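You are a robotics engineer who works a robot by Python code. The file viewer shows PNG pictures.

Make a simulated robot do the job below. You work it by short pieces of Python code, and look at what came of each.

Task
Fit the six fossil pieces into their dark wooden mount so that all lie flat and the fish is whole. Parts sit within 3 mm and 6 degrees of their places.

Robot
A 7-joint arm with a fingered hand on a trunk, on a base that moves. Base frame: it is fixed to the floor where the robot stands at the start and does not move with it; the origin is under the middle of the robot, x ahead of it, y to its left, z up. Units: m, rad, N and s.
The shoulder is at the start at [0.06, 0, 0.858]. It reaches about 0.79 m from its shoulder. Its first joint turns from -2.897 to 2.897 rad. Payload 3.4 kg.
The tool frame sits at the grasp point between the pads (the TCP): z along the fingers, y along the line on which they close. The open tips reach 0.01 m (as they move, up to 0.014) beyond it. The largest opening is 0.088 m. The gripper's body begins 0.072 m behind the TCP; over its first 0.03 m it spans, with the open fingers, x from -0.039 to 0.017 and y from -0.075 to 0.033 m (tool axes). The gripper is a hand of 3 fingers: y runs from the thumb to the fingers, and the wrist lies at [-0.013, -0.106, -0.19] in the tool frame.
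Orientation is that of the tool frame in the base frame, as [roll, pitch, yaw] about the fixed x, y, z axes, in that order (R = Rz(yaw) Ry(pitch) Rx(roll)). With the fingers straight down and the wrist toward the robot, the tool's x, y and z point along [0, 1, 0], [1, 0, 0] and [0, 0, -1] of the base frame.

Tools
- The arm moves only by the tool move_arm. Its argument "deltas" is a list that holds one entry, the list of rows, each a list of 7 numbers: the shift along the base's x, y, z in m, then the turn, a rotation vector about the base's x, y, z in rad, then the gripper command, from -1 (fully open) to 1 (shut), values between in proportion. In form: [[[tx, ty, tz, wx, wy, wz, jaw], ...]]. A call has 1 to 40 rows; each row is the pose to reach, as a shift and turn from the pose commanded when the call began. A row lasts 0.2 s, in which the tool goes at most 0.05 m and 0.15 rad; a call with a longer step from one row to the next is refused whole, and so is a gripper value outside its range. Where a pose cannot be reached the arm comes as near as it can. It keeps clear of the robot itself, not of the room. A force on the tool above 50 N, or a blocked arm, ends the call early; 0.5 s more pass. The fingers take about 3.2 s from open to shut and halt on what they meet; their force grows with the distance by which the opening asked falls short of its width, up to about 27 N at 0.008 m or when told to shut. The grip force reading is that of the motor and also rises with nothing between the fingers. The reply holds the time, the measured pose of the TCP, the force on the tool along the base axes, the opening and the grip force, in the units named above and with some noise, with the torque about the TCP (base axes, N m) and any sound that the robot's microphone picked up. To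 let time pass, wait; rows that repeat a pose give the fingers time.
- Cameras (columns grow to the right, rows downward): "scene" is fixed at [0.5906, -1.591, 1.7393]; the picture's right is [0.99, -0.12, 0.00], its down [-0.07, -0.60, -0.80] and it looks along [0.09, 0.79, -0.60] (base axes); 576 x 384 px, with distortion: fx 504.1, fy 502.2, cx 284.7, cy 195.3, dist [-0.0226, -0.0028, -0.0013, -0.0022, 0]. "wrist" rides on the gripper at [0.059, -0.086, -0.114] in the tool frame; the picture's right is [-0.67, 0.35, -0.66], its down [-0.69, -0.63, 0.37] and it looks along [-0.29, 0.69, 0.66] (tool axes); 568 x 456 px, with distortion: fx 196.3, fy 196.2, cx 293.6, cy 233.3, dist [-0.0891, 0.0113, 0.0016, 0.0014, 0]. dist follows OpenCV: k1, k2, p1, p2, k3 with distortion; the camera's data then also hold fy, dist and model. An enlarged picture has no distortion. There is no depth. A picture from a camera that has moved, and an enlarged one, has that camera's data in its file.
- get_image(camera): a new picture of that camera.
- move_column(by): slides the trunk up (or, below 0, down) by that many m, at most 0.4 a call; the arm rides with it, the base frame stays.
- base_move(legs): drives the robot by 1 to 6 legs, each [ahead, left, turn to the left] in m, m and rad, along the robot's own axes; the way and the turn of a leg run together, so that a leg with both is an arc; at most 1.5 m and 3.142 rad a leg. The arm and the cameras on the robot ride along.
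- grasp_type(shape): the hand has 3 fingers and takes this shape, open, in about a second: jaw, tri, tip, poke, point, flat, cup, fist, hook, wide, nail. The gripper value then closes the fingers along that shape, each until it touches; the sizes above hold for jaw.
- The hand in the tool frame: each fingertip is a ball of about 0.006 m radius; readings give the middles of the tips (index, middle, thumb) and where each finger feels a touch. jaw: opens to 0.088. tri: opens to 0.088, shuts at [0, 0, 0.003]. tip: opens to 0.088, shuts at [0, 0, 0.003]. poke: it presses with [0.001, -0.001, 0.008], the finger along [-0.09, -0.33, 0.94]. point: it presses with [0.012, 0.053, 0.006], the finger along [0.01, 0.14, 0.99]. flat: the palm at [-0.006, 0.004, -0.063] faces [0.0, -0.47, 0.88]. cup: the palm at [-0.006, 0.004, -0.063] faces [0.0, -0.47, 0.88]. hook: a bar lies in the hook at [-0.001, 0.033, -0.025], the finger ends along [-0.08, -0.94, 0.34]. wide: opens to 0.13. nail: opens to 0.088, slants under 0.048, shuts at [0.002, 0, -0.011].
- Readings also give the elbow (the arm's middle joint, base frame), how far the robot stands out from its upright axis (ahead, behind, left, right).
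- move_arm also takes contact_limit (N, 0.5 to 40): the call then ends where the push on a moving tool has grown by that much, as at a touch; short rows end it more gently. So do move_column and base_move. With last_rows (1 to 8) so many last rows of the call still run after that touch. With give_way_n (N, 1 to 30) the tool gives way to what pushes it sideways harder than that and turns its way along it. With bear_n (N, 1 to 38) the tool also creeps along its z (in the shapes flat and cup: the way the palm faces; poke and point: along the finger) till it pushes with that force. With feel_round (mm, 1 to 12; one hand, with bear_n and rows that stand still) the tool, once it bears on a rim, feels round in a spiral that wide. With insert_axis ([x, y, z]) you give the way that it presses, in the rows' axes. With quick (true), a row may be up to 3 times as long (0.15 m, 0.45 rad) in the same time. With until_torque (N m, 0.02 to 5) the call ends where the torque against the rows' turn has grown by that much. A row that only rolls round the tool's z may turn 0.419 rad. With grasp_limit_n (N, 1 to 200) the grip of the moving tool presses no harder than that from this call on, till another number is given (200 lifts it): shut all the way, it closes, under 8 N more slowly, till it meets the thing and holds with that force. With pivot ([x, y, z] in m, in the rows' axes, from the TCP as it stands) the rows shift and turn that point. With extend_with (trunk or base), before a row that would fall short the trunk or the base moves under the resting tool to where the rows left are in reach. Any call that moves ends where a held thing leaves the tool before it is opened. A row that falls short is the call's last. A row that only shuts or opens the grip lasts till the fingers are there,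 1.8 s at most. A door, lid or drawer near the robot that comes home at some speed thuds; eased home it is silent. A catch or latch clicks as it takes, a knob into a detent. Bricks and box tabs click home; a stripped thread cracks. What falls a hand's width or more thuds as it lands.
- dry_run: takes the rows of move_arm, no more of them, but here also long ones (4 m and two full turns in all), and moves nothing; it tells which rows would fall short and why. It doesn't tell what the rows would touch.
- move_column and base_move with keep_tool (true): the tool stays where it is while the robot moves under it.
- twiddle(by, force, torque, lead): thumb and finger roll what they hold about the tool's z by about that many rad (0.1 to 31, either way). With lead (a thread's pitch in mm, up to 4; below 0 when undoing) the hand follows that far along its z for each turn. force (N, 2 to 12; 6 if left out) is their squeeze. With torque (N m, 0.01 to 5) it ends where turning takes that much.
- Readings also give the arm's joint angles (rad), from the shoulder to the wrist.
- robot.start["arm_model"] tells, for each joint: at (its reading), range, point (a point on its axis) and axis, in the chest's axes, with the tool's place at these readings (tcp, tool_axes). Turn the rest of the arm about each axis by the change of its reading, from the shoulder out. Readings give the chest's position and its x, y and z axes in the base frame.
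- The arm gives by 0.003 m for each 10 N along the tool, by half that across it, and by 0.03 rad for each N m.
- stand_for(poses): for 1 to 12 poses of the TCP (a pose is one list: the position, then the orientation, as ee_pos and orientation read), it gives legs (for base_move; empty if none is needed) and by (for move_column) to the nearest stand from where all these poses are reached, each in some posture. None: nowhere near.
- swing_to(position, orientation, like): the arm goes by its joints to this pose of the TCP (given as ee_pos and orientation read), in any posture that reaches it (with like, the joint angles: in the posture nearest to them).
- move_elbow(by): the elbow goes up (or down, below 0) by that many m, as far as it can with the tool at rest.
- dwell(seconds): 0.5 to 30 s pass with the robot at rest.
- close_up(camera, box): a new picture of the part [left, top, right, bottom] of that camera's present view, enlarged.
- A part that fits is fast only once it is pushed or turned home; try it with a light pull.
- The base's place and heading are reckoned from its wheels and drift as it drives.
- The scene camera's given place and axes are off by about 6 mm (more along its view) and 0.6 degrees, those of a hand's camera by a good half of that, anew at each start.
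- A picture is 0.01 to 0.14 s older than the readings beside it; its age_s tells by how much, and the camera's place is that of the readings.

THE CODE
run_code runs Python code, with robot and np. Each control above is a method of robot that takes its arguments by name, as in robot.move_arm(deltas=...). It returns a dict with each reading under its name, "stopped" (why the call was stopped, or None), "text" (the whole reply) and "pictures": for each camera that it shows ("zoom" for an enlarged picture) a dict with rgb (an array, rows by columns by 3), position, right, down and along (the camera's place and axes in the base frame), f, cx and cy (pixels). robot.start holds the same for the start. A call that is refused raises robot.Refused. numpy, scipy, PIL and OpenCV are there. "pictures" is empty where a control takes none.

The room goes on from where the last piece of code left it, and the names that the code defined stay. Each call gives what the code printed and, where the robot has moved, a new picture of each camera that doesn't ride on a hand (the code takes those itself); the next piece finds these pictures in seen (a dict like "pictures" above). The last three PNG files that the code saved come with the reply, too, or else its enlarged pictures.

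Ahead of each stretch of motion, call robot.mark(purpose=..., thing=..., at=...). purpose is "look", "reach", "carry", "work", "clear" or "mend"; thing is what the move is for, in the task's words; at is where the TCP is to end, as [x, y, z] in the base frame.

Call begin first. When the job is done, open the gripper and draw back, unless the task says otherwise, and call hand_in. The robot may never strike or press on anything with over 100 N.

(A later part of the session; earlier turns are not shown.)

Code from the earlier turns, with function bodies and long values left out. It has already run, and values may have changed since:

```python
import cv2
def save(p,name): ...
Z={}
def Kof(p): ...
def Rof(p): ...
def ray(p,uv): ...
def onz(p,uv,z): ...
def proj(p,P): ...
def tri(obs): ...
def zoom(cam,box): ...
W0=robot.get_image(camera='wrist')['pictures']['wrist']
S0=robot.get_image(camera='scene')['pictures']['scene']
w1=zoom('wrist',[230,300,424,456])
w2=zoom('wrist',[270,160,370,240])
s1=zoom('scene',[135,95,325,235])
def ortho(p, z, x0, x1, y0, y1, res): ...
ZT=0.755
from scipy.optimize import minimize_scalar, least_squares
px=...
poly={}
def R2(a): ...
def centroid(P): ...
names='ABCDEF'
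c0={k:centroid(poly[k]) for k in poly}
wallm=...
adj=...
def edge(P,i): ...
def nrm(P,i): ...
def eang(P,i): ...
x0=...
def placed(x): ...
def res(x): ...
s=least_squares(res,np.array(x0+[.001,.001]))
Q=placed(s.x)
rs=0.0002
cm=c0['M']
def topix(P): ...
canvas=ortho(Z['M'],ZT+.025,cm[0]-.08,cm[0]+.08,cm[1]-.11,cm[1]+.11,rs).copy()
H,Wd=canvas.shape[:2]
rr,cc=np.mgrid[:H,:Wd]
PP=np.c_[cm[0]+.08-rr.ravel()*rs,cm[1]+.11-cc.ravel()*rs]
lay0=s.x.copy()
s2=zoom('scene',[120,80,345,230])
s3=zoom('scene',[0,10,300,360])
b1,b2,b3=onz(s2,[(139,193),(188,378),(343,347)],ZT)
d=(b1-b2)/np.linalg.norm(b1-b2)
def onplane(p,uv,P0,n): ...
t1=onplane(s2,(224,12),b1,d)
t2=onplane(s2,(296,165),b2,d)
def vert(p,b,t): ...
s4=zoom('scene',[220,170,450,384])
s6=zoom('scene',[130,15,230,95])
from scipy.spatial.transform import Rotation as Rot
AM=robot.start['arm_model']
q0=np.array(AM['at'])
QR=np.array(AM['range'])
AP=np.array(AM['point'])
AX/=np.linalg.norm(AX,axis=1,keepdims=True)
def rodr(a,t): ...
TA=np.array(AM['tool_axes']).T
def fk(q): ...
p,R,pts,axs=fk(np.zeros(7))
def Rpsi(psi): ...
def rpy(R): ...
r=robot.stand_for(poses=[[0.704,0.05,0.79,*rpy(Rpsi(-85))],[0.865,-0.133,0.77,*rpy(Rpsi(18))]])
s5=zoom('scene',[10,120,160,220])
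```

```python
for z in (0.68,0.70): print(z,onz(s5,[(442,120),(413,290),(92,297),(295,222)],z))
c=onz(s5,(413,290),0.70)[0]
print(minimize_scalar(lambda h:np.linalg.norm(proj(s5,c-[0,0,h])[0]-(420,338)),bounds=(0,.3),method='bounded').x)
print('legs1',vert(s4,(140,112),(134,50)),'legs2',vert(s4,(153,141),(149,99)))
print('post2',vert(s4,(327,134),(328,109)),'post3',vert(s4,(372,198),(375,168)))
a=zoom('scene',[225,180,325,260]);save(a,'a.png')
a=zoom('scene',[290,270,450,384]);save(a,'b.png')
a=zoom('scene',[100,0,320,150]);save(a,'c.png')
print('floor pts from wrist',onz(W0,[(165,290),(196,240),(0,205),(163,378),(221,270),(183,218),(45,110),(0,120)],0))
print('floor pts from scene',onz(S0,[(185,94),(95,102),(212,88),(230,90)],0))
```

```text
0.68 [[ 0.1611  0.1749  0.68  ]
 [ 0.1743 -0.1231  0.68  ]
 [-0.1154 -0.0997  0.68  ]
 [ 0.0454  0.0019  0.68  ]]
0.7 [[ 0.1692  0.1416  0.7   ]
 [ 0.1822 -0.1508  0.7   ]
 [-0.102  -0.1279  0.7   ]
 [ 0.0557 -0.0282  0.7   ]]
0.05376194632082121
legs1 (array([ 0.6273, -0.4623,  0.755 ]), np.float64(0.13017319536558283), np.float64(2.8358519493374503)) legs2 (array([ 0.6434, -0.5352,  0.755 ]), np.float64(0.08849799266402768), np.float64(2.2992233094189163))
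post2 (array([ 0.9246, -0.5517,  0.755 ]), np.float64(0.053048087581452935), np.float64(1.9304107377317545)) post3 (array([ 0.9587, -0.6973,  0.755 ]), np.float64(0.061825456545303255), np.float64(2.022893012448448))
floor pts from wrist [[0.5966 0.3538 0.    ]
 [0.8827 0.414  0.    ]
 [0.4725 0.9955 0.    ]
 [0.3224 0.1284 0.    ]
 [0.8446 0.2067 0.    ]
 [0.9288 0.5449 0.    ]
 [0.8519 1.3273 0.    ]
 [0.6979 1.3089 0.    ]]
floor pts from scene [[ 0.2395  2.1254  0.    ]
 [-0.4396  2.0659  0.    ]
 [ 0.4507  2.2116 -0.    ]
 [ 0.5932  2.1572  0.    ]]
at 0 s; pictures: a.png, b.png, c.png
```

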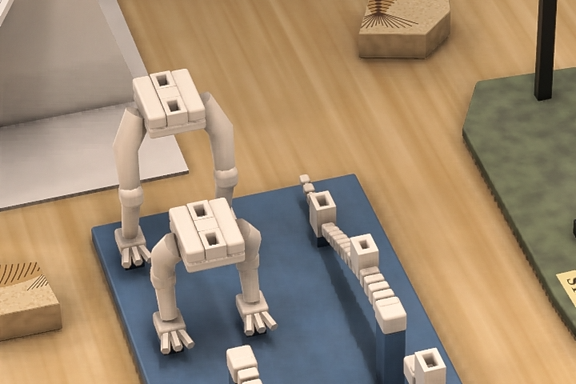

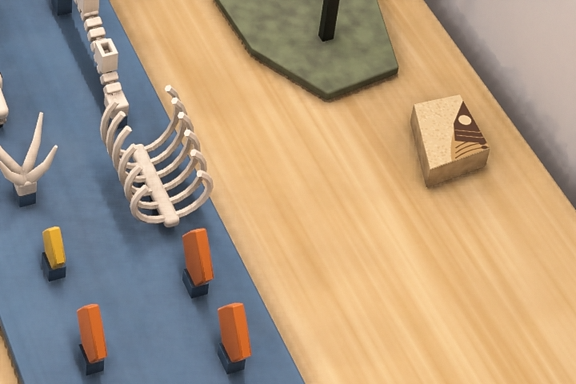

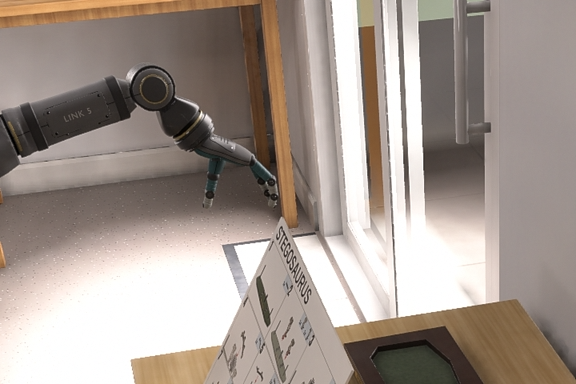

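```python
TH=np.radians(10.2); TO=np.array([0.2716,0.1223]); TR=R2(TH)
def uv2xy(u,v): return TO+TR@np.array([u,v])
def xy2uv(P): return (np.array(P)[...,:2]-TO)@TR
def Rz(a): return np.array([[np.cos(a),-np.sin(a),0],[np.sin(a),np.cos(a),0],[0,0,1.]])
def Ry(a): return np.array([[np.cos(a),0,np.sin(a)],[0,1,0],[-np.sin(a),0,np.cos(a)]])
def Rx(a): return np.array([[1,0,0],[0,np.cos(a),-np.sin(a)],[0,np.sin(a),np.cos(a)]])
p00,R00,pts0,_=fk(np.zeros(7)); SH=np.array([0.0605,-0.0012,0.0003]); WT=R00.T@(pts0[5]-p00)
E0=np.array([0.0342,0,0.2604]); F0=np.array([-0.0342,0,0.3107])
L1,L2=np.linalg.norm(E0),np.linalg.norm(F0); OFF=np.arctan2(.0342,.2604)+np.arctan2(.0342,.3107)
wrap=lambda a:(a+np.pi)%(2*np.pi)-np.pi
def zyz(R,s=1):
    b=s*np.arccos(np.clip(R[2,2],-1,1)); return np.arctan2(s*R[1,2],s*R[0,2]),b,np.arctan2(s*R[2,1],-s*R[2,0])
def ik(p,R,sw,s1=1,s2=1):
    W=p+R@WT-SH; D=np.linalg.norm(W); c=(D*D-L1*L1-L2*L2)/(2*L1*L2)
    if abs(c)>1: return None
    q4=np.arccos(c)+OFF; w0=E0+Ry(q4)@F0; a0=np.arctan2(w0[0],w0[2])
    Rs=rodr(W/D,sw)@Rz(np.arctan2(W[1],W[0]))@Ry(np.arccos(W[2]/D)-a0)
    a,b,c=zyz(Rs,s1); Rw=(Rs@Ry(q4)).T@R@R00.T; d,e,f=zyz(Rw,s2)
    return np.array([-a,b,c,q4,d,e,f])
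def chestT(st):  # st=(x,y,heading,z)
    return np.array([st[0],st[1],st[3]]),Rz(st[2])
def stand(u,v,h=0,z=1.11): return (*uv2xy(u,v),TH+np.radians(h),z)
# obstacle cloud
def quad(a,b,c,d,n=24,m=16):
    s,t=np.meshgrid(np.linspace(0,1,n),np.linspace(0,1,m)); s=s.reshape(-1,1);t=t.reshape(-1,1)
    return (a*(1-s)+b*s)*(1-t)+(d*(1-s)+c*s)*t
def col(x,y,h,r=0.0):
    return np.array([[x+dx,y+dy,z] for z in np.linspace(ZT,ZT+h,10) for dx,dy in ([(0,0)] if r==0 else [(r,.2*r),(-r,-.2*r),(0,.015),(0,-.015)])])
b4=b3+(b1-b2)
OBS=np.vstack([quad(b1,b2,t2,t1,44,30),quad(b4,b3,t2*.8+b2*.2,t1*.8+b1*.2,30,20),col(.878,-.342,.10,.008),col(.6273,-.4623,.135,.04),col(.6434,-.5352,.095,.04),col(.925,-.552,.06,.01),col(.959,-.697,.07,.01),
  quad(np.array([.71,-.42,ZT+.05]),np.array([.83,-1.05,ZT+.05]),np.array([.72,-1.05,ZT+.05]),np.array([.65,-.6,ZT+.05]),40,8)])
from scipy.spatial import cKDTree
TREE=cKDTree(OBS)
HANDS=np.array([[0,-.05,-.03,.012],[0,-.045,-.06,.018],[0,.05,-.02,.018],[0,.03,-.055,.025],[-.005,-.01,-.08,.032],[-.01,-.05,-.115,.036],[-.012,-.075,-.15,.036],[.059,-.086,-.114,.025]])
def spheres(q,st):
    p,R,pts,_=fk(q); c,Rc=chestT(st)
    S=[(pts[1]+(pts[3]-pts[1])*t,.055) for t in (.5,.75,1)]+[(pts[4]+(pts[5]-pts[4])*t,.04) for t in np.linspace(0,.9,10)]+[(pts[5],.045)]+[(p+R@h[:3],h[3]) for h in HANDS]
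    return np.array([s[0] for s in S])@Rc.T+c,np.array([s[1] for s in S])
def clear(q,st):
    P,r=spheres(q,st); d=TREE.query(P)[0]-r; w=0.62-xy2uv(P)[:,0]-r
    return min(d.min(),w.min())
def jm(q): return min((q-QR[:,0]).min(),(QR[:,1]-q).min())
def best(p,R,st,sws=np.radians([0,-15,15,-30,30])):
    c,Rc=chestT(st); pl=Rc.T@(p-c); Rl=Rc.T@R; out=None
    D=np.linalg.norm(pl+Rl@WT-SH)
    if D>0.565: return None
    for sw in sws:
        for s2 in (1,-1):
            q=ik(pl,Rl,sw,1,s2)
            if q is None or jm(q)<0.1: continue
            cl=clear(q,st); sc=min(cl,.06)-abs(sw)*.02
            if out is None or sc>out[0]: out=(sc,cl,D,sw,q)
    return out
q=ik(*fk(q0)[:2],0.3); print(fk(q)[0],fk(q0)[0])
# grasp quality
def hit(P,o,d,r=0.006):
    # ball from far away along -d meets polygon: centre distance along d, normal, edge, margin to a corner
    bestv=None
    for i in range(len(P)):
        a,b=edge(P,i); n=nrm(P,i)
        if n@d>1e-6:
            t=((a-o)@n+r)/(n@d); s=(o+t*d-a)@(b-a)/np.linalg.norm(b-a); L=np.linalg.norm(b-a)
            if bestv is None or t<bestv[0]: bestv=(t,np.degrees(np.arcsin(np.clip(d[0]*n[1]-d[1]*n[0],-1,1))),i,min(s,L-s))
    return bestv
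def grasp(P,psi,off):
    R=Rpsi(psi); x=R[:2,0]; y=R[:2,1]; o=centroid(P)+off*x
    return hit(P,o+.005*x,y),hit(P,o-.009*x,y),hit(P,o,-y)
ROT={k:np.degrees(lay0[3*i+2]) for i,k in enumerate(names)}
w180=lambda a:(a+180)%360-180
S1=stand(-0.08,-0.37)
for k in names:
    print('==',k)
    for psi in range(-180,180,6):
        cands=[]
        for off in np.arange(-.012,.0121,.002):
            g=grasp(Q[k],psi,off)
            if min(g[0][3],g[1][3])<.003 or g[2][3]<.006: continue
            cands.append((max(abs(g[2][1]),abs(g[0][1]+g[1][1])/2,abs(g[0][1])*.6,abs(g[1][1])*.6)+abs(off)*200,off,g))
        if not cands: continue
        sc,off,g=min(cands,key=lambda c:c[0])
        if sc>19: continue
        b=best(np.r_[centroid(Q[k]),ZT+.028],Rpsi(psi),S1)
        pp=w180(psi-ROT[k]); vs=[]
        for v in np.arange(-.37,-1.11,-.1):
            bb=best(np.r_[c0[k],ZT+.013],Rpsi(pp),stand(-0.08,v),np.radians([0,-25,25]))
            vs.append('  -' if bb is None else '%3d'%(bb[1]*1000))
        print(psi,'q%.0f'%sc,'off%.0f'%(off*1e3),'f',g[0][2],g[1][2],'t',g[2][2],'place',None if b is None else 'cl%.0f D%.2f'%(b[1]*1e3,b[2]),'| pick %.0f'%pp,' '.join(vs))
```

```text
.3203 0.0668] [0.4575 0.32   0.0666]
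== A
-174 q19 off0 f 1 1 t 3 place None | pick -71  11   -   -   -   -   -   -   -
-168 q13 off0 f 1 1 t 3 place None | pick -65  21   -   -   -   -   -   -   -
-162 q18 off0 f 1 1 t 3 place None | pick -59  31   -   -   -   -   -   -   -
-90 q12 off-4 f 2 2 t 0 place None | pick 13  13  13  13  13   -   -   -   -
-84 q8 off0 f 2 2 t 0 place cl49 D0.56 | pick 19  13  13  13  13   -   -   -   -
-78 q14 off0 f 2 2 t 0 place cl52 D0.55 | pick 25  14  14  14  14   -   -   -   -
6 q19 off0 f 3 3 t 1 place cl27 D0.42 | pick 109   -   -   -   -   -   -   -   -
12 q13 off0 f 3 3 t 1 place cl23 D0.41 | pick 115   -   -   -   -   -   -   -   -
18 q18 off0 f 3 3 t 1 place cl25 D0.41 | pick 121   -   -   -   -   -   -   -   -
90 q13 off10 f 0 0 t 2 place cl89 D0.46 | pick -167   -   -   -   -   -   -   -   -
96 q9 off6 f 0 0 t 2 place cl95 D0.47 | pick -161   -   -   -   -   -   -   -   -
102 q14 off2 f 0 0 t 2 place cl98 D0.48 | pick -155   -   -   -   -   -   -   -   -
== B
-180 q14 off6 f 2 1 t 5 place cl46 D0.56 | pick -17  53  53  49  50  32   -   -   -
-174 q17 off2 f 2 1 t 5 place cl38 D0.56 | pick -11  52  53  48  49  33   -   -   -
-96 q15 off0 f 3 3 t 0 place cl50 D0.54 | pick 67  62  62  62  62  62  62   -   -
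-90 q9 off0 f 3 3 t 0 place cl50 D0.53 | pick 73  57  57  57  57  57  57   -   -
-84 q6 off0 f 3 3 t 0 place cl49 D0.53 | pick 79  53  53  53  53  53  53   -   -
-78 q12 off0 f 3 3 t 0 place cl48 D0.52 | pick 85  48  48  48  48  48   -   -   -
-72 q18 off0 f 3 3 t 0 place cl45 D0.51 | pick 91  44  44  44  44  44   -   -   -
-18 q18 off2 f 5 5 t 1 place cl-7 D0.42 | pick 145   -   -   -   -   -   -   -   -
-12 q12 off0 f 5 5 t 1 place cl-12 D0.41 | pick 151   -   -   -   -   -   -   -   -
-6 q16 off0 f 5 5 t 1 place cl-10 D0.40 | pick 157   -   -   -   -   -   -   -   -
6 q9 off-10 f 5 5 t 2 place cl-16 D0.38 | pick 169   -   -   -   -   -   -   -   -
12 q13 off-6 f 5 5 t 2 place cl-15 D0.38 | pick 175   -   -   -   -   -   -   -   -
18 q19 off-2 f 5 5 t 2 place cl-12 D0.37 | pick -179   -   -   -   -   -   -   -   -
84 q15 off0 f 0 0 t 3 place cl39 D0.41 | pick -113  47  47   -   -   -   -   -   -
90 q9 off0 f 0 0 t 3 place cl46 D0.42 | pick -107  52  52   -   -   -   -   -   -
96 q6 off0 f 0 0 t 3 place cl53 D0.43 | pick -101  57  57  25   -   -   -   -   -
102 q12 off0 f 0 0 t 3 place cl62 D0.44 | pick -95  64  64  43   -   -   -   -   -
108 q18 off0 f 0 0 t 3 place cl70 D0.45 | pick -89  66  66  57   -   -   -   -   -
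162 q18 off0 f 1 1 t 5 place cl53 D0.54 | pick -35  45  45  45  44  10   -   -   -
168 q12 off0 f 1 1 t 5 place cl50 D0.55 | pick -29  47  47  47  42  16   -   -   -
174 q13 off10 f 2 1 t 5 place cl47 D0.55 | pick -23  50  50  50  50  28   -   -   -
== C
-180 q14 off0 f 0 0 t 2 place cl37 D0.53 | pick -94   0   -   -   -   0   0   0   0
-174 q8 off0 f 0 0 t 2 place cl37 D0.54 | pick -88   8   -   -   -   8   8   8   8
-168 q8 off0 f 0 0 t 2 place cl36 D0.54 | pick -82  12   -   -   -  12  12  12  12
-162 q14 off0 f 0 0 t 2 place cl37 D0.54 | pick -76   3   -   -   -   3   3   3   3
-84 q15 off0 f 1 1 t 3 place cl55 D0.49 | pick 2  20   -   -   -   -  20  20  20
-78 q13 off0 f 1 1 t 3 place cl49 D0.48 | pick 8  16   -   -   -   -   -  16  16
-72 q19 off0 f 1 1 t 3 place cl42 D0.47 | pick 14  13  13   -   -   -   -  13  13
0 q14 off0 f 2 2 t 0 place cl-22 D0.36 | pick 86  43  43  43   -   -   -  43  43
6 q8 off0 f 2 2 t 0 place cl-22 D0.35 | pick 92  40  40  40   -   -   -  39  39
12 q8 off0 f 2 2 t 0 place cl-21 D0.34 | pick 98  37  37  37   -   -   -  37  37
18 q14 off0 f 2 2 t 0 place cl-19 D0.34 | pick 104  35  35  35   -   -   -  35  35
96 q15 off0 f 3 3 t 1 place cl45 D0.41 | pick -178  -4  -4  -4  -4  -4  -4  -4  -4
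102 q13 off0 f 3 3 t 1 place cl53 D0.42 | pick -172  -6  -6  -6  -6  -6  -6  -6  -6
108 q19 off0 f 3 3 t 1 place cl62 D0.43 | pick -166  -7  -7  -7  -7  -7  -7  -7  -7
== D
-174 q14 off0 f 3 3 t 0 place cl47 D0.53 | pick 62  91  91  91  91   -   -   -   -
-168 q8 off0 f 3 3 t 0 place cl46 D0.53 | pick 68  94  94  94  94   -   -   -   -
-162 q4 off0 f 3 3 t 0 place cl47 D0.53 | pick 74  97  97  97  97   -   -   -   -
-156 q11 off-4 f 3 3 t 0 place cl48 D0.53 | pick 80 101 101 101 101   -   -   -   -
-114 q11 off-2 f 4 4 t 1 place cl67 D0.51 | pick 122 120 120 120 120   -   -   - 120
-108 q17 off2 f 4 4 t 1 place cl71 D0.50 | pick 128 117 117 117 117   -   -   - 117
-66 q6 off10 f 5 5 t 2 place cl46 D0.44 | pick 170  90  90  90  90   -   -  90  90
-60 q11 off4 f 5 5 t 2 place cl39 D0.43 | pick 176  86  86  86  86   -  86  86  86
-54 q16 off0 f 5 5 t 2 place cl26 D0.42 | pick -178  82  82  82  82   -  82  82  82
6 q14 off0 f 0 0 t 3 place cl-11 D0.33 | pick -118  43  43   -   -   -  44  44  44
12 q8 off0 f 0 0 t 3 place cl-9 D0.33 | pick -112  38  38   -   -   -  38  38  38
18 q4 off0 f 0 0 t 3 place cl-7 D0.33 | pick -106  35  35   -   -   -  35  35  35
24 q11 off2 f 0 0 t 3 place cl-4 D0.33 | pick -100  35  35   -   -   -  35  35  35
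84 q17 off0 f 2 1 t 4 place cl40 D0.40 | pick -40 115 115   -   -   -   - 115 115
114 q5 off-4 f 2 2 t 5 place cl81 D0.45 | pick -10 101 101   -   -   -   -   - 101
120 q10 off0 f 2 2 t 5 place cl78 D0.46 | pick -4  99  99  99   -   -   -   -  99
126 q16 off0 f 2 2 t 5 place cl73 D0.47 | pick 2  99  99  99   -   -   -   -  99
== E
-180 q8 off0 f 5 5 t 2 place None | pick 171   -   -  63  63  63  63  63  63
-174 q2 off0 f 5 5 t 2 place None | pick 177   -   -  61  61  61  61  61  61
-168 q8 off0 f 5 5 t 2 place None | pick -177   -   -  60  60  60  60  60  60
-162 q14 off0 f 5 5 t 2 place None | pick -171   -   -  59  59  59  59  60  60
-78 q17 off0 f 1 1 t 3 place cl65 D0.52 | pick -87  68  68  68  69   -   -   -  69
-6 q16 off10 f 2 2 t 5 place cl20 D0.40 | pick -15   -  60  60  60   -   -   -   -
0 q9 off6 f 2 2 t 5 place cl19 D0.39 | pick -9   -  58  58  58   -   -   -   -
6 q3 off2 f 2 2 t 5 place cl20 D0.39 | pick -3   -  57  57  57  57   -   -   -
12 q8 off0 f 2 2 t 5 place cl21 D0.38 | pick 3   -  56  56  56  56   -   -   -
18 q14 off0 f 2 2 t 5 place cl23 D0.38 | pick 9   -  56  56  56  56   -   -   -
72 q17 off8 f 3 3 t 0 place cl66 D0.42 | pick 63   -   -  76  76  76  76   -   -
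78 q17 off12 f 3 3 t 0 place cl71 D0.43 | pick 69   -   -  80  80  80  80   -   -
102 q17 off0 f 3 3 t 1 place cl99 D0.47 | pick 93   -   -  93  93  93  93   -   -
174 q14 off-4 f 5 5 t 2 place None | pick 165   -   -  64  64  64  64  64  64
== F
-174 q13 off0 f 1 1 t 3 place None | pick -8   -   -   -   -   -  -9  -9  -9
-168 q7 off0 f 1 1 t 3 place None | pick -2   -   -   -   -   - -11 -10 -10
-162 q11 off0 f 1 1 t 3 place None | pick 4   -   -   -   -   - -11 -11 -11
-156 q17 off0 f 1 1 t 3 place None | pick 10   -   -   -   -   - -12 -12 -12
-78 q18 off0 f 2 2 t 0 place cl76 D0.50 | pick 88   -   -   -   -   -   -   -   -
-72 q12 off0 f 2 2 t 0 place cl73 D0.49 | pick 94   -   -   -   -   -   -   -   -
-66 q6 off0 f 2 2 t 0 place cl68 D0.48 | pick 100   -   -   -   -   -   -   -   -
-60 q8 off0 f 2 2 t 0 place cl63 D0.47 | pick 106   -   -   -   -   -   -   -   -
-54 q15 off-4 f 2 2 t 0 place cl58 D0.46 | pick 112   -   -   -   -   -   -   -   -
0 q19 off0 f 3 3 t 1 place cl27 D0.38 | pick 166   -   -   -   -   -   -   -   -
6 q13 off0 f 3 3 t 1 place cl28 D0.38 | pick 172   -   -   -   -   -   -   -   -
12 q7 off0 f 3 3 t 1 place cl29 D0.37 | pick 178   -   -   -   -   -   -   -   -
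18 q11 off0 f 3 3 t 1 place cl31 D0.37 | pick -176   -   -   -   -   -   -   -   -
24 q17 off0 f 3 3 t 1 place cl34 D0.37 | pick -170   -   -   -   -   -   -   -   -
102 q18 off0 f 0 0 t 2 place cl103 D0.47 | pick -92   -   -   -   -   -   -   -   -
108 q12 off0 f 0 0 t 2 place cl106 D0.48 | pick -86   -   -   -   -   -   -   -   -
114 q6 off0 f 0 0 t 2 place cl108 D0.49 | pick -80   -   -   -   -   -   -   -   -
120 q8 off0 f 0 0 t 2 place cl104 D0.50 | pick -74   -   -   -   -   -   -   -   -
126 q15 off2 f 0 0 t 2 place cl97 D0.51 | pick -68   -   -   -   -   -   -   -   -
at 0 s; pictures: none, as the robot has not moved
```

```python
rs_=[robot.get_image(camera='wrist') for i in range(4)]
print(rs_[0].keys()); print(rs_[0]['text'])
for r in rs_: print(r['pictures']['wrist']['position'],r['pictures']['wrist']['along'],r.get('ee_pos'))
def Tof(r): return np.array(r['ee_pos']),Rot.from_euler('xyz',r['orientation']).as_matrix()
p,R=Tof(robot.start); Wp=robot.get_image(camera='wrist')['pictures']['wrist']
print(R.T@(Wp['position']-p),R.T@Rof(Wp))
tips=np.array(robot.start['fingertips'])@R.T+p
ims=[]
for box in ([280,200,355,260],[225,298,300,358]):
    z=zoom('wrist',box); im=z['rgb'].copy()
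    for t in tips:
        ph=np.linspace(0,2*np.pi,40); v=t-z['position']; v/=np.linalg.norm(v); a=np.cross(v,[0,0,1]);a/=np.linalg.norm(a);b=np.cross(v,a)
        cv2.polylines(im,[proj(z,t+.006*(np.outer(np.cos(ph),a)+np.outer(np.sin(ph),b))).astype(np.int32)],True,(255,0,0),1)
    ims.append(im)
save(np.hstack(ims),'a.png')
wl=zoom('wrist',[130,170,330,330]); wl2=zoom('wrist',[80,296,280,456]); save(np.hstack([wl['rgb'],wl2['rgb']]),'b.png')
```

```text
dict_keys(['stopped', 'text', 'taken', 'pictures'])
taken
[0.3716 0.3811 1.038 ] [ 0.6951 -0.2854 -0.6598] None
[0.3716 0.3811 1.038 ] [ 0.6951 -0.2854 -0.6598] None
[0.3716 0.3811 1.038 ] [ 0.6951 -0.2854 -0.6598] None
[0.3716 0.3811 1.038 ] [ 0.6951 -0.2854 -0.6598] None
[ 0.0599 -0.0852 -0.1141] [[-0.6692 -0.6851 -0.2876]
 [ 0.3466 -0.6302  0.6948]
 [-0.6573  0.3653  0.6592]]
at 0 s; pictures: a.png, b.png
```

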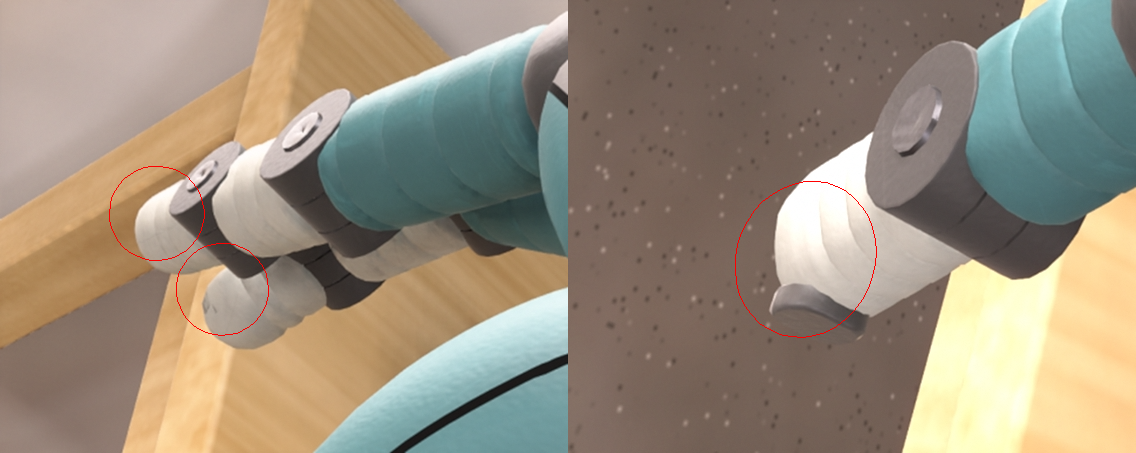

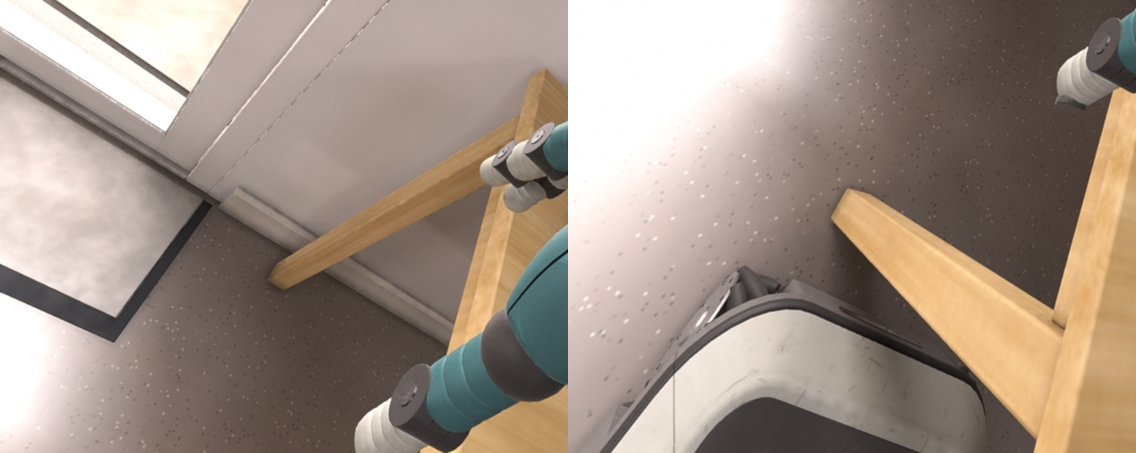

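```python
print('skirting',xy2uv(onz(wl,[(222,209),(445,343)],0)),'far leg',xy2uv(onz(wl,[(268,281),(282,290),(277,265)],0)))
print('near leg',xy2uv(onz(wl2,[(263,219),(280,187),(296,192)],0)),onz(wl2,[(263,219),(280,187),(296,192)],0))
for z in (0.745,0.755,0.765):
    print(z,'corner',xy2uv(onz(w2,(297,181),z)),'sign',xy2uv(onz(w1,[(317,392),(327,78)],z)),'mount',xy2uv(onz(w1,(442,91),z)),'edge',xy2uv(onz(w1,[(183,90),(103,450)],z)))
print('scene: sign',xy2uv(b1),xy2uv(b4),'mount',xy2uv(np.array([.6348,-.129])))
# base corners along a planned drive
def drive(st,legs):
    x,y,h=st; out=[]
    for a,l,t in legs:
        for i in range(10):
            d=R2(h+t/20)@np.array([a,l])/10; x+=d[0];y+=d[1];h+=t/10; out.append((x,y,h))
    return out
for x,y,h in drive((0.003,0,0.002),[[0.0,-0.30,0.176],[0.225,0,0]])[::2]:
    print(xy2uv(np.array([x,y])),'front-left',xy2uv(np.array([x,y])+R2(h)@[.245,.24]))
```

```text
skirting [[ 0.6442  0.1449]
 [ 0.6384 -0.4725]] far leg [[ 0.5597 -0.0074]
 [ 0.5573 -0.0418]
 [ 0.5988 -0.0078]]
near leg [[ 0.0397 -0.0019]
 [ 0.0828 -0.0009]
 [ 0.0818 -0.0293]] [[0.311  0.1275 0.    ]
 [0.3533 0.1361 0.    ]
 [0.3573 0.1079 0.    ]]
0.745 corner [[ 0.6481 -0.0004]] sign [[ 0.0858 -0.1679]
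 [ 0.2875 -0.1659]] mount [[ 0.3507 -0.3995]] edge [[0.2226 0.0027]
 [0.0566 0.0036]]
0.755 corner [[0.6309 0.0077]] sign [[ 0.0878 -0.1541]
 [ 0.2826 -0.1522]] mount [[ 0.3436 -0.3778]] edge [[0.22   0.0107]
 [0.0596 0.0116]]
0.765 corner [[0.6137 0.0158]] sign [[ 0.0898 -0.1403]
 [ 0.2777 -0.1384]] mount [[ 0.3366 -0.356 ]] edge [[0.2173 0.0187]
 [0.0626 0.0196]]
scene: sign [ 0.0778 -0.1386] [ 0.2663 -0.1357] mount [ 0.313  -0.3116]
[-0.291  -0.1024] front-left [-0.0112  0.096 ]
[-0.2994 -0.1618] front-left [-0.0268  0.0463]
[-0.3058 -0.2215] front-left [-0.0406 -0.0039]
[-0.31   -0.2813] front-left [-0.0526 -0.0546]
[-0.3121 -0.3413] front-left [-0.0629 -0.1056]
[-0.2899 -0.3713] front-left [-0.0448 -0.1313]
[-0.2449 -0.3713] front-left [ 0.0002 -0.1313]
[-0.1999 -0.3713] front-left [ 0.0452 -0.1313]
[-0.1549 -0.3713] front-left [ 0.0902 -0.1313]
[-0.1099 -0.3713] front-left [ 0.1352 -0.1313]
at 0 s; pictures: none, as the robot has not moved
```

```python
LOG=[]
def show(r):
    global cur
    cur=r; LOG.append({k:v for k,v in r.items() if k!='pictures'}); print(r['text'])
robot.mark(purpose='reach',thing='fossil piece with the upper tail tip',at=[0.865,-0.133,0.775])
show(robot.move_column(by=0.255))
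W1=robot.get_image(camera='wrist')['pictures']['wrist']; save(W1,'a.png'); r1=cur
```

```text
time_s: 3.6
ee_pos: [0.4573, 0.3226, 1.1784]
orientation: [3.14, 0.001, 1.571]
ft_force: [-0.8, -0.2, 0.4]
moment: [0.03, -0.02, 0.01]
gripper_width: 0.0878
grasp_force: 0.1
shape: jaw
fingertips: [[0.0052, 0.0494, 0.0022], [-0.0089, 0.0501, 0.0036], [-0.0003, -0.0503, 0.0016]]
joint angles: [1.45, -0.819, 1.571, 1.314, 0.632, 1.129, 0.337]
elbow: [0.073, 0.1947, 1.2924]
trunk travel left (down, up): [-0.586, 0.004]
robot x, y, heading: [0.003, -0.0001, 0.002]
stands out: [0.521, 0.245, 0.4, 0.24]
chest position: [-0.0012, 0.0016, 1.1129]
chest axes: [[1.0, 0.0, 0.0005], [0.0, 1.0, -0.0012], [-0.0005, 0.0012, 1.0]]
at 4 s; pictures: scene, a.png
```

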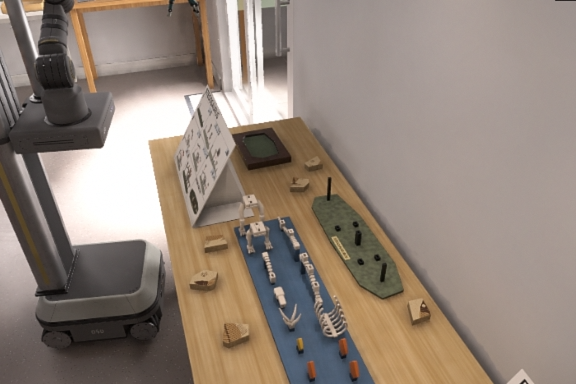

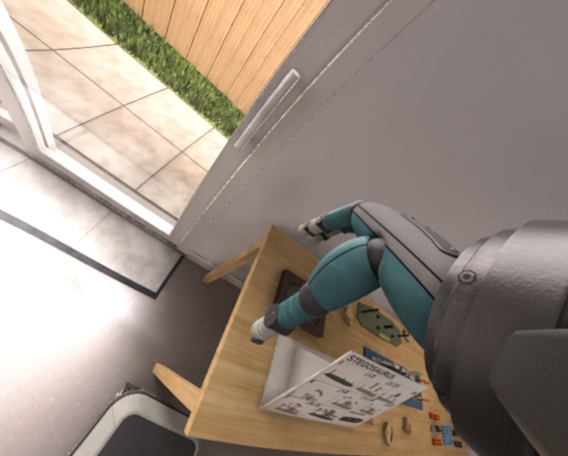

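```python
w3=zoom('wrist',[250,330,425,456]); w4=zoom('wrist',[255,215,410,345]); w5=zoom('wrist',[360,370,470,456])
save(w3,'a.png');save(w4,'b.png');save(w5,'c.png')
```

```text
at 4 s; pictures: a.png, b.png, c.png
```

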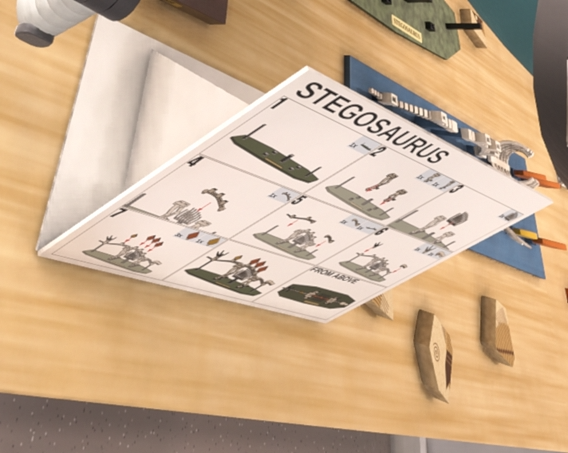

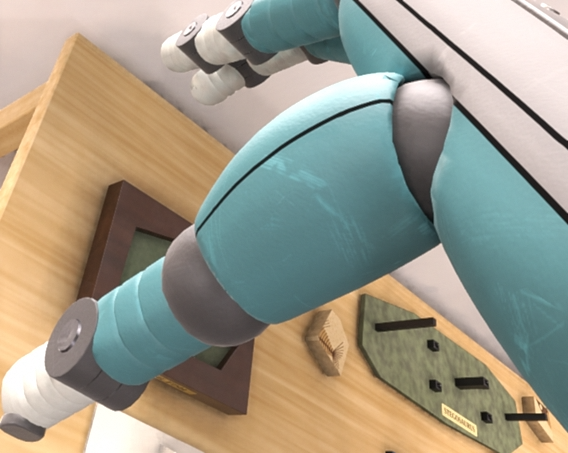

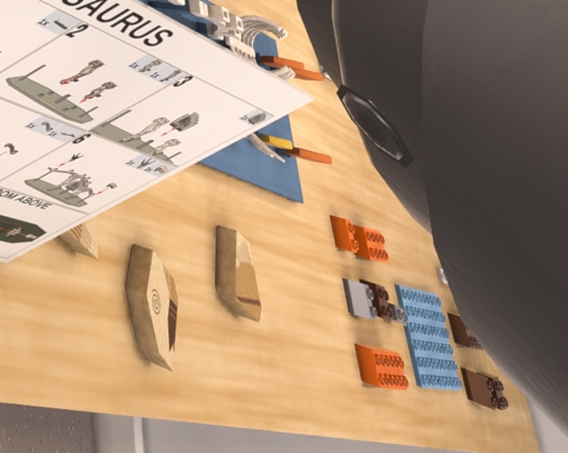

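```python
for n,o in dict(corner=[(w2,(297,181)),(w4,(78,33))],mount=[(w1,(442,91)),(w4,(247,414))],signb=[(w1,(317,392)),(w3,(38,255))],
  t1=[(w3,(309,67)),(s2,(224,12))],t2=[(w3,(553,202)),(s2,(296,165))],b2=[(w3,(327,323)),(s2,(188,378))]).items():
    X,e=tri(o); print(n,X,xy2uv(X),np.round(e,4))
print('table end',xy2uv(onz(w5,[(541,450),(527,400)],0.75)),'floor',xy2uv(onz(w5,[(94,430)],0)))
```

```text
corner [0.8865 0.2433 0.7576] [0.6266 0.0102] [0.0004 0.0004]
mount [ 0.6464 -0.131   0.7835] [ 0.324  -0.3157] [0.0004 0.0004]
signb [ 0.3847 -0.0019  0.7635] [ 0.0893 -0.1423] [0.0002 0.0002]
t1 [0.5254 0.0201 1.0191] [ 0.2316 -0.1456] [0.009 0.009]
t2 [ 0.5993 -0.3897  1.0203] [ 0.2319 -0.5619] [0.0032 0.0032]
b2 [ 0.4551 -0.4225  0.759 ] [ 0.0841 -0.5687] [0.0013 0.0013]
table end [[ 0.0034 -2.0521]
 [ 0.0552 -2.0518]] floor [[-0.2148 -2.0306]]
at 4 s; pictures: none, as the robot has not moved
```

```python
show(robot.base_move(legs=[[0.0,-0.29,0.176],[0.232,0,0]]))
W2=robot.get_image(camera='wrist')['pictures']['wrist']; save(W2,'a.png'); r2=cur
print(xy2uv(np.array(cur['robot x, y, heading'][:2])))
```

```text
time_s: 7.2
ee_pos: [0.6518, 0.1475, 1.178]
orientation: [3.141, 0.003, 1.743]
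ft_force: [-0.4, -0.5, -0.2]
moment: [0.01, 0.03, -0.01]
gripper_width: 0.0878
grasp_force: 0.1
shape: jaw
fingertips: [[0.0052, 0.0494, 0.0022], [-0.0089, 0.0501, 0.0036], [-0.0003, -0.0503, 0.0016]]
joint angles: [1.452, -0.817, 1.569, 1.311, 0.63, 1.133, 0.337]
elbow: [0.2966, -0.0451, 1.2922]
trunk travel left (down, up): [-0.586, 0.004]
robot x, y, heading: [0.2599, -0.2488, 0.175]
stands out: [0.521, 0.277, 0.4, 0.269]
chest position: [0.257, -0.2482, 1.1125]
chest axes: [[0.9852, 0.1714, 0.0003], [-0.1714, 0.9852, -0.0013], [-0.0005, 0.0012, 1.0]]
[-0.0772 -0.3632]
at 7 s; pictures: scene, a.png
```

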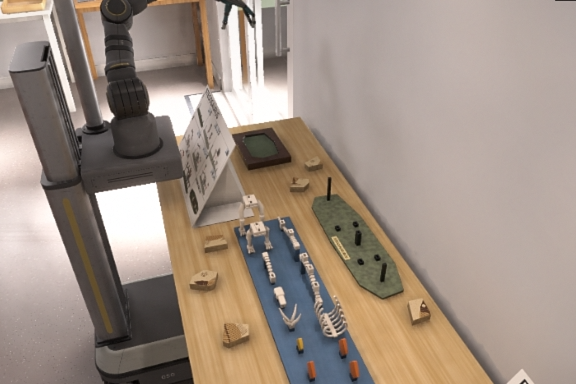

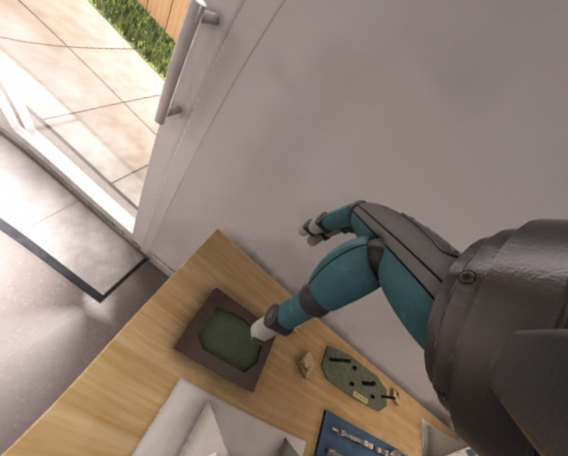

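```python
w6=zoom('wrist',[165,285,300,395]); w7=zoom('wrist',[270,335,345,395]); w8=zoom('wrist',[150,200,400,456])
save(np.hstack([w6['rgb'],w7['rgb']]),'a.png'); save(w8,'b.png')
s7=zoom('scene',[120,80,250,230]); save(s7,'c.png')
```

```text
at 7 s; pictures: a.png, b.png, c.png
```

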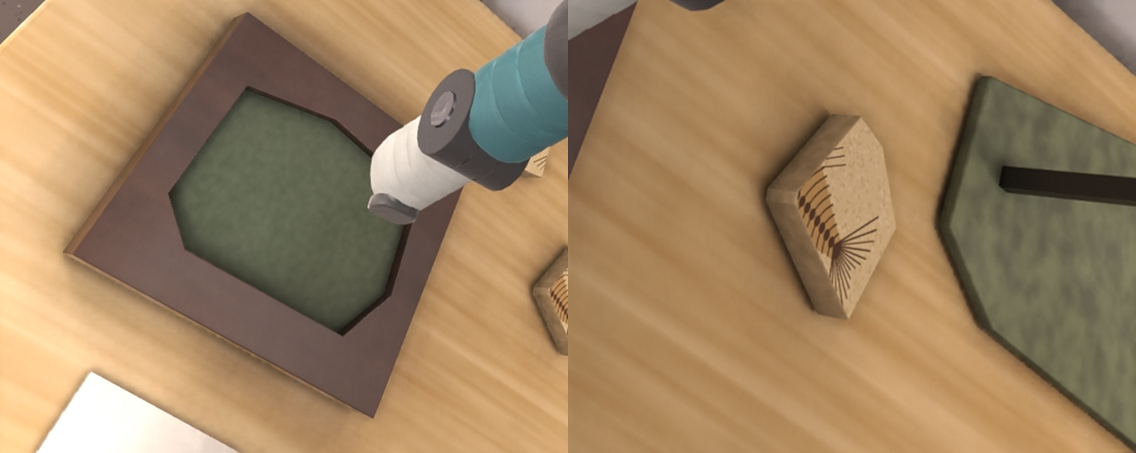

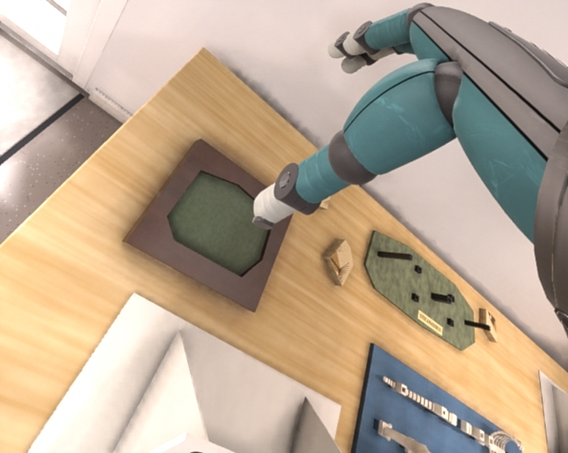

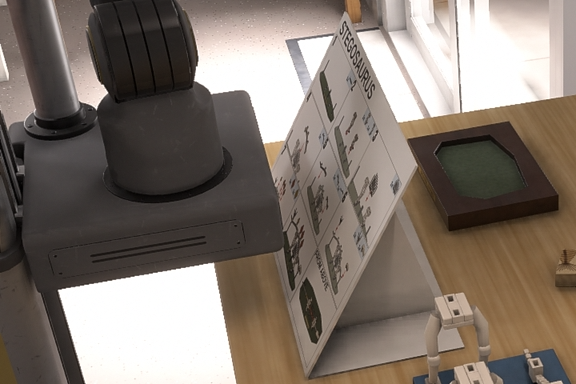

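```python
print(W0['position'],W0['along'],W1['position'],W1['along'])
from scipy.ndimage import map_coordinates, gaussian_filter, gaussian_filter1d
P={'sc':np.zeros(6),'wc':np.zeros(6),'st0':np.zeros(3),'zt':np.array([.758]),'hm':np.array([.025]),'dm':np.array([.01]),'hp':np.array([.02])}
PR={'sc':(np.zeros(6),np.array([.006,.006,.012,.01,.01,.01])),'wc':(np.zeros(6),np.array([.003,.003,.005,.006,.006,.006])),'st0':(np.zeros(3),np.array([.01,.01,.02])),'dm':(np.array([.01]),np.array([.003]))}
for k in poly: P[k]=poly[k].copy()
px['O']=[(66,90),(183,313),(502,252),(359,39)]; P['O']=onz(Z['M'],px['O'],ZT+.025)[:,:2]
for k in list(poly)+['O']: PR[k]=(P[k].copy(),np.full(P[k].shape,.05))
SHOTS=[]
def rv(w):
    t=np.linalg.norm(w); return np.eye(3) if t<1e-12 else rodr(w/t,t)
def shot(p,st=None):
    s={'p':p,'st':st,'R':Rof(p),'obs':[],'scene':np.allclose(p['position'],S0['position'])}
    if not s['scene']:
        s['id']='n%.4f_%.4f_%.4f'%tuple(p['position'])
        if s['id'] not in P: P[s['id']]=np.zeros(6); PR[s['id']]=(np.zeros(6),np.array([.0003]*3+[.001]*3))
    SHOTS.append(s); return s
STC={}
def stT(st):
    if st is None: return np.eye(3),np.zeros(3)
    d=P[st]; c=STC.get(st,np.zeros(3)); R=Rz(d[2]); return R,c-R@c+[d[0],d[1],0]
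def cam(s):
    d=P['sc'] if s['scene'] else P['wc']+P[s['id']]
    o=s['p']['position']+s['R']@d[:3]; R=s['R']@rv(d[3:])
    if not s['scene']:
        Rs,ts=stT(s['st']); o=Rs@o+ts; R=Rs@R
    return o,R
def fixp(s):
    o,R=cam(s); p=dict(s['p']); p.update(position=o,right=R[:,0],down=R[:,1],along=R[:,2]); return p
def verts(ob):
    # ob: 'A' or 'A@pose'; returns top vertices then bottom vertices
    k=ob.split('@')[0]
    if k.startswith('pt'): return P[k][None]
    zt=P['zt'][0]
    hi,lo={'M':(zt+P['hm'][0],zt+P['hm'][0]-P['dm'][0]),'O':(zt+P['hm'][0],zt)}.get(k,(zt+P['hp'][0],zt))
    n=len(P[k]); V=np.c_[np.vstack([P[k],P[k]]),[hi]*n+[lo]*n]
    if '@' in ob:
        d=P[ob]; c=np.r_[centroid(P['M' if k=='O' else k]),lo]
        if len(d)==3: V=(V-c)@Rz(d[2]).T+[d[0],d[1],zt+P['hm'][0]-P['dm'][0]]
        else: V=(V-c)@(rv(np.array([d[3],d[4],0]))@Rz(d[5])).T+d[:3]
    return V
def pj(s,V,oR=None):
    o,R=oR or cam(s); c=(V-o)@R; p=s['p']; return c[:,:2]/c[:,2:]*p['f']+[p['cx'],p['cy']]
def sres(s,cache=None):
    oR=cam(s); U={}; r=[]
    for ob,i,j,m,sig in s['obs']:
        if ob not in U:
            if cache is not None and ob not in cache: cache[ob]=verts(ob)
            U[ob]=pj(s,verts(ob) if cache is None else cache[ob],oR)
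        u=U[ob]
        if j is None: r+=list((u[i]-m)/sig)
        else:
            d=u[j]-u[i]; n=np.array([-d[1],d[0]])/np.hypot(*d); r+=list((m-u[i])@n/sig)
    return r
def solve(keys=None,shots=None,verbose=True):
    shots=[s for s in (shots or SHOTS) if s['obs']]; keys=keys or list(P)
    sh=[P[k].shape for k in keys]; ix=np.cumsum([0]+[P[k].size for k in keys])
    def put(x):
        for k,a,b,h in zip(keys,ix,ix[1:],sh): P[k]=x[a:b].reshape(h).copy()
    def f(x):
        put(x); cache={}; r=np.array(sum([sres(s,cache) for s in shots],[]))
        r=np.sign(r)*np.sqrt(2*4*np.log1p(r*r/(2*4)))
        return np.concatenate([r]+[((P[k]-PR[k][0])/PR[k][1]).ravel() for k in keys if k in PR])
    s=least_squares(f,np.concatenate([P[k].ravel() for k in keys]),x_scale=1e-3,max_nfev=40,ftol=1e-5); put(s.x)
    sd=np.sqrt(np.diag(np.linalg.pinv(s.jac.T@s.jac))); global SD; SD={k:sd[a:b] for k,a,b in zip(keys,ix,ix[1:])}
    if verbose: print('rms per shot',[round(float(np.sqrt(np.mean(np.square(sres(s))))),2) for s in shots])
def pt(s,ob,i,uv,sig=1.5): s['obs'].append((ob,i,None,np.array(uv,float),sig))
SZ={k:shot(Z[k]) for k in Z}
for k in px:
    for i,uv in enumerate(px[k]): pt(SZ['M' if k=='O' else k],k,i,uv)
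for k,i,uv in [('A',5,(246,274)),('A',6,(380,243)),('B',6,(201,259)),('B',7,(336,261)),('C',4,(182,279)),('C',5,(400,235)),('D',6,(157,278)),('D',7,(344,300)),('E',7,(218,331)),('E',8,(415,252)),('F',4,(230,334)),('F',5,(399,272)),('O',5,(186,357)),('O',6,(503,296))]: pt(SZ['M' if k=='O' else k],k,i,uv)
h1,h2,h3,h4=[shot(w,'st0') for w in (w1,w2,w3,w4)]; h6,h7,h8=[shot(w) for w in (w6,w7,w8)]; g1,g2=shot(s1),shot(s2)
P['pt_c']=np.array([.8865,.2433,.7576]); P['pt_b1']=np.array([.3847,-.0019,.7635]); P['pt_t1']=np.array([.5254,.0201,1.0191]); P['pt_t2']=np.array([.5993,-.3897,1.0203]); P['pt_b2']=np.array([.4551,-.4225,.759])
for s,ob,i,uv in [(h2,'pt_c',0,(297,181)),(h4,'pt_c',0,(78,33)),(h8,'pt_c',0,(203,47)),(g1,'pt_c',0,(478,59)),(h1,'O',1,(442,91)),(h4,'O',1,(247,414)),(h4,'O',3,(122,180)),(h1,'pt_b1',0,(317,392)),(h3,'pt_b1',0,(38,255)),(g2,'pt_b1',0,(139,193)),
 (h3,'pt_t1',0,(309,67)),(g2,'pt_t1',0,(224,12)),(h3,'pt_t2',0,(553,202)),(g2,'pt_t2',0,(296,165)),(h3,'pt_b2',0,(327,323)),(g2,'pt_b2',0,(187,375)),
 (h6,'O',0,(72,254)),(h6,'O',1,(374,418)),(h6,'O',3,(247,12)),(h6,'M',0,(184,248)),(h6,'M',1,(343,336)),(h6,'M',2,(391,296)),(h6,'M',4,(333,118)),(h6,'M',5,(247,86)),(h6,'M',6,(168,193)),
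 (h7,'B',0,(278,319)),(h7,'B',1,(328,225)),(h7,'B',2,(315,148)),(h7,'B',3,(291,116))]: pt(s,ob,i,uv)
import time; t=time.time(); solve(); print(time.time()-t)
for k in ('sc','wc','st0','zt','hm','hp','pt_t1','pt_t2'): print(k,P[k],SD[k])
for k in 'ABCDEFM': print(k,centroid(P[k]),np.round(np.linalg.norm(np.roll(P[k],-1,0)-P[k],axis=1)*1e3,1))
```

```text
[0.3716 0.3811 1.038 ] [ 0.6951 -0.2854 -0.6598] [0.3719 0.3822 1.2904] [ 0.6956 -0.2867 -0.6587]
rms per shot [0.48, 0.3, 0.18, 0.42, 0.22, 0.23, 0.36, 0.24, 0.06, 0.27, 0.56, 0.31, 0.47, 0.17, 0.14, 0.48]
1.7096779346466064
sc [-0.0007  0.0012  0.0013  0.004   0.0067  0.0135] [0.0051 0.0048 0.0081 0.0026 0.003  0.0036]
wc [-0.0004  0.0004 -0.0029  0.0027  0.0011 -0.0043] [0.0029 0.0028 0.0043 0.0036 0.0038 0.0033]
st0 [ 0.0021 -0.002   0.0032] [0.0019 0.0036 0.0046]
zt [0.7613] [0.0043]
hm [0.0258] [0.0006]
hp [0.0202] [0.0003]
pt_t1 [0.5351 0.0217 1.0239] [0.0038 0.0038 0.0041]
pt_t2 [ 0.6072 -0.3891  1.0247] [0.0035 0.0047 0.0043]
A [ 0.8775 -0.1363] [26.5 53.2 53.  65.8]
B [ 0.8078 -0.2518] [46.1 32.1 20.1 50.3  4.8 53. ]
C [ 0.526 -0.503] [65.2 40.5 47.9 50.2]
D [ 0.4967 -0.6466] [52.9 14.8 42.5 37.2 38.6 25.5]
E [ 0.5664 -0.8302] [14.8 51.9 30.7 54.4  4.5 48.4]
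F [ 1.0144 -0.823 ] [51.1 52.  37.8 61. ]
M [ 0.7023 -0.0033] [124.2  39.2  64.8  92.6  69.5  73.6  33.5]
at 7 s; pictures: none, as the robot has not moved
```

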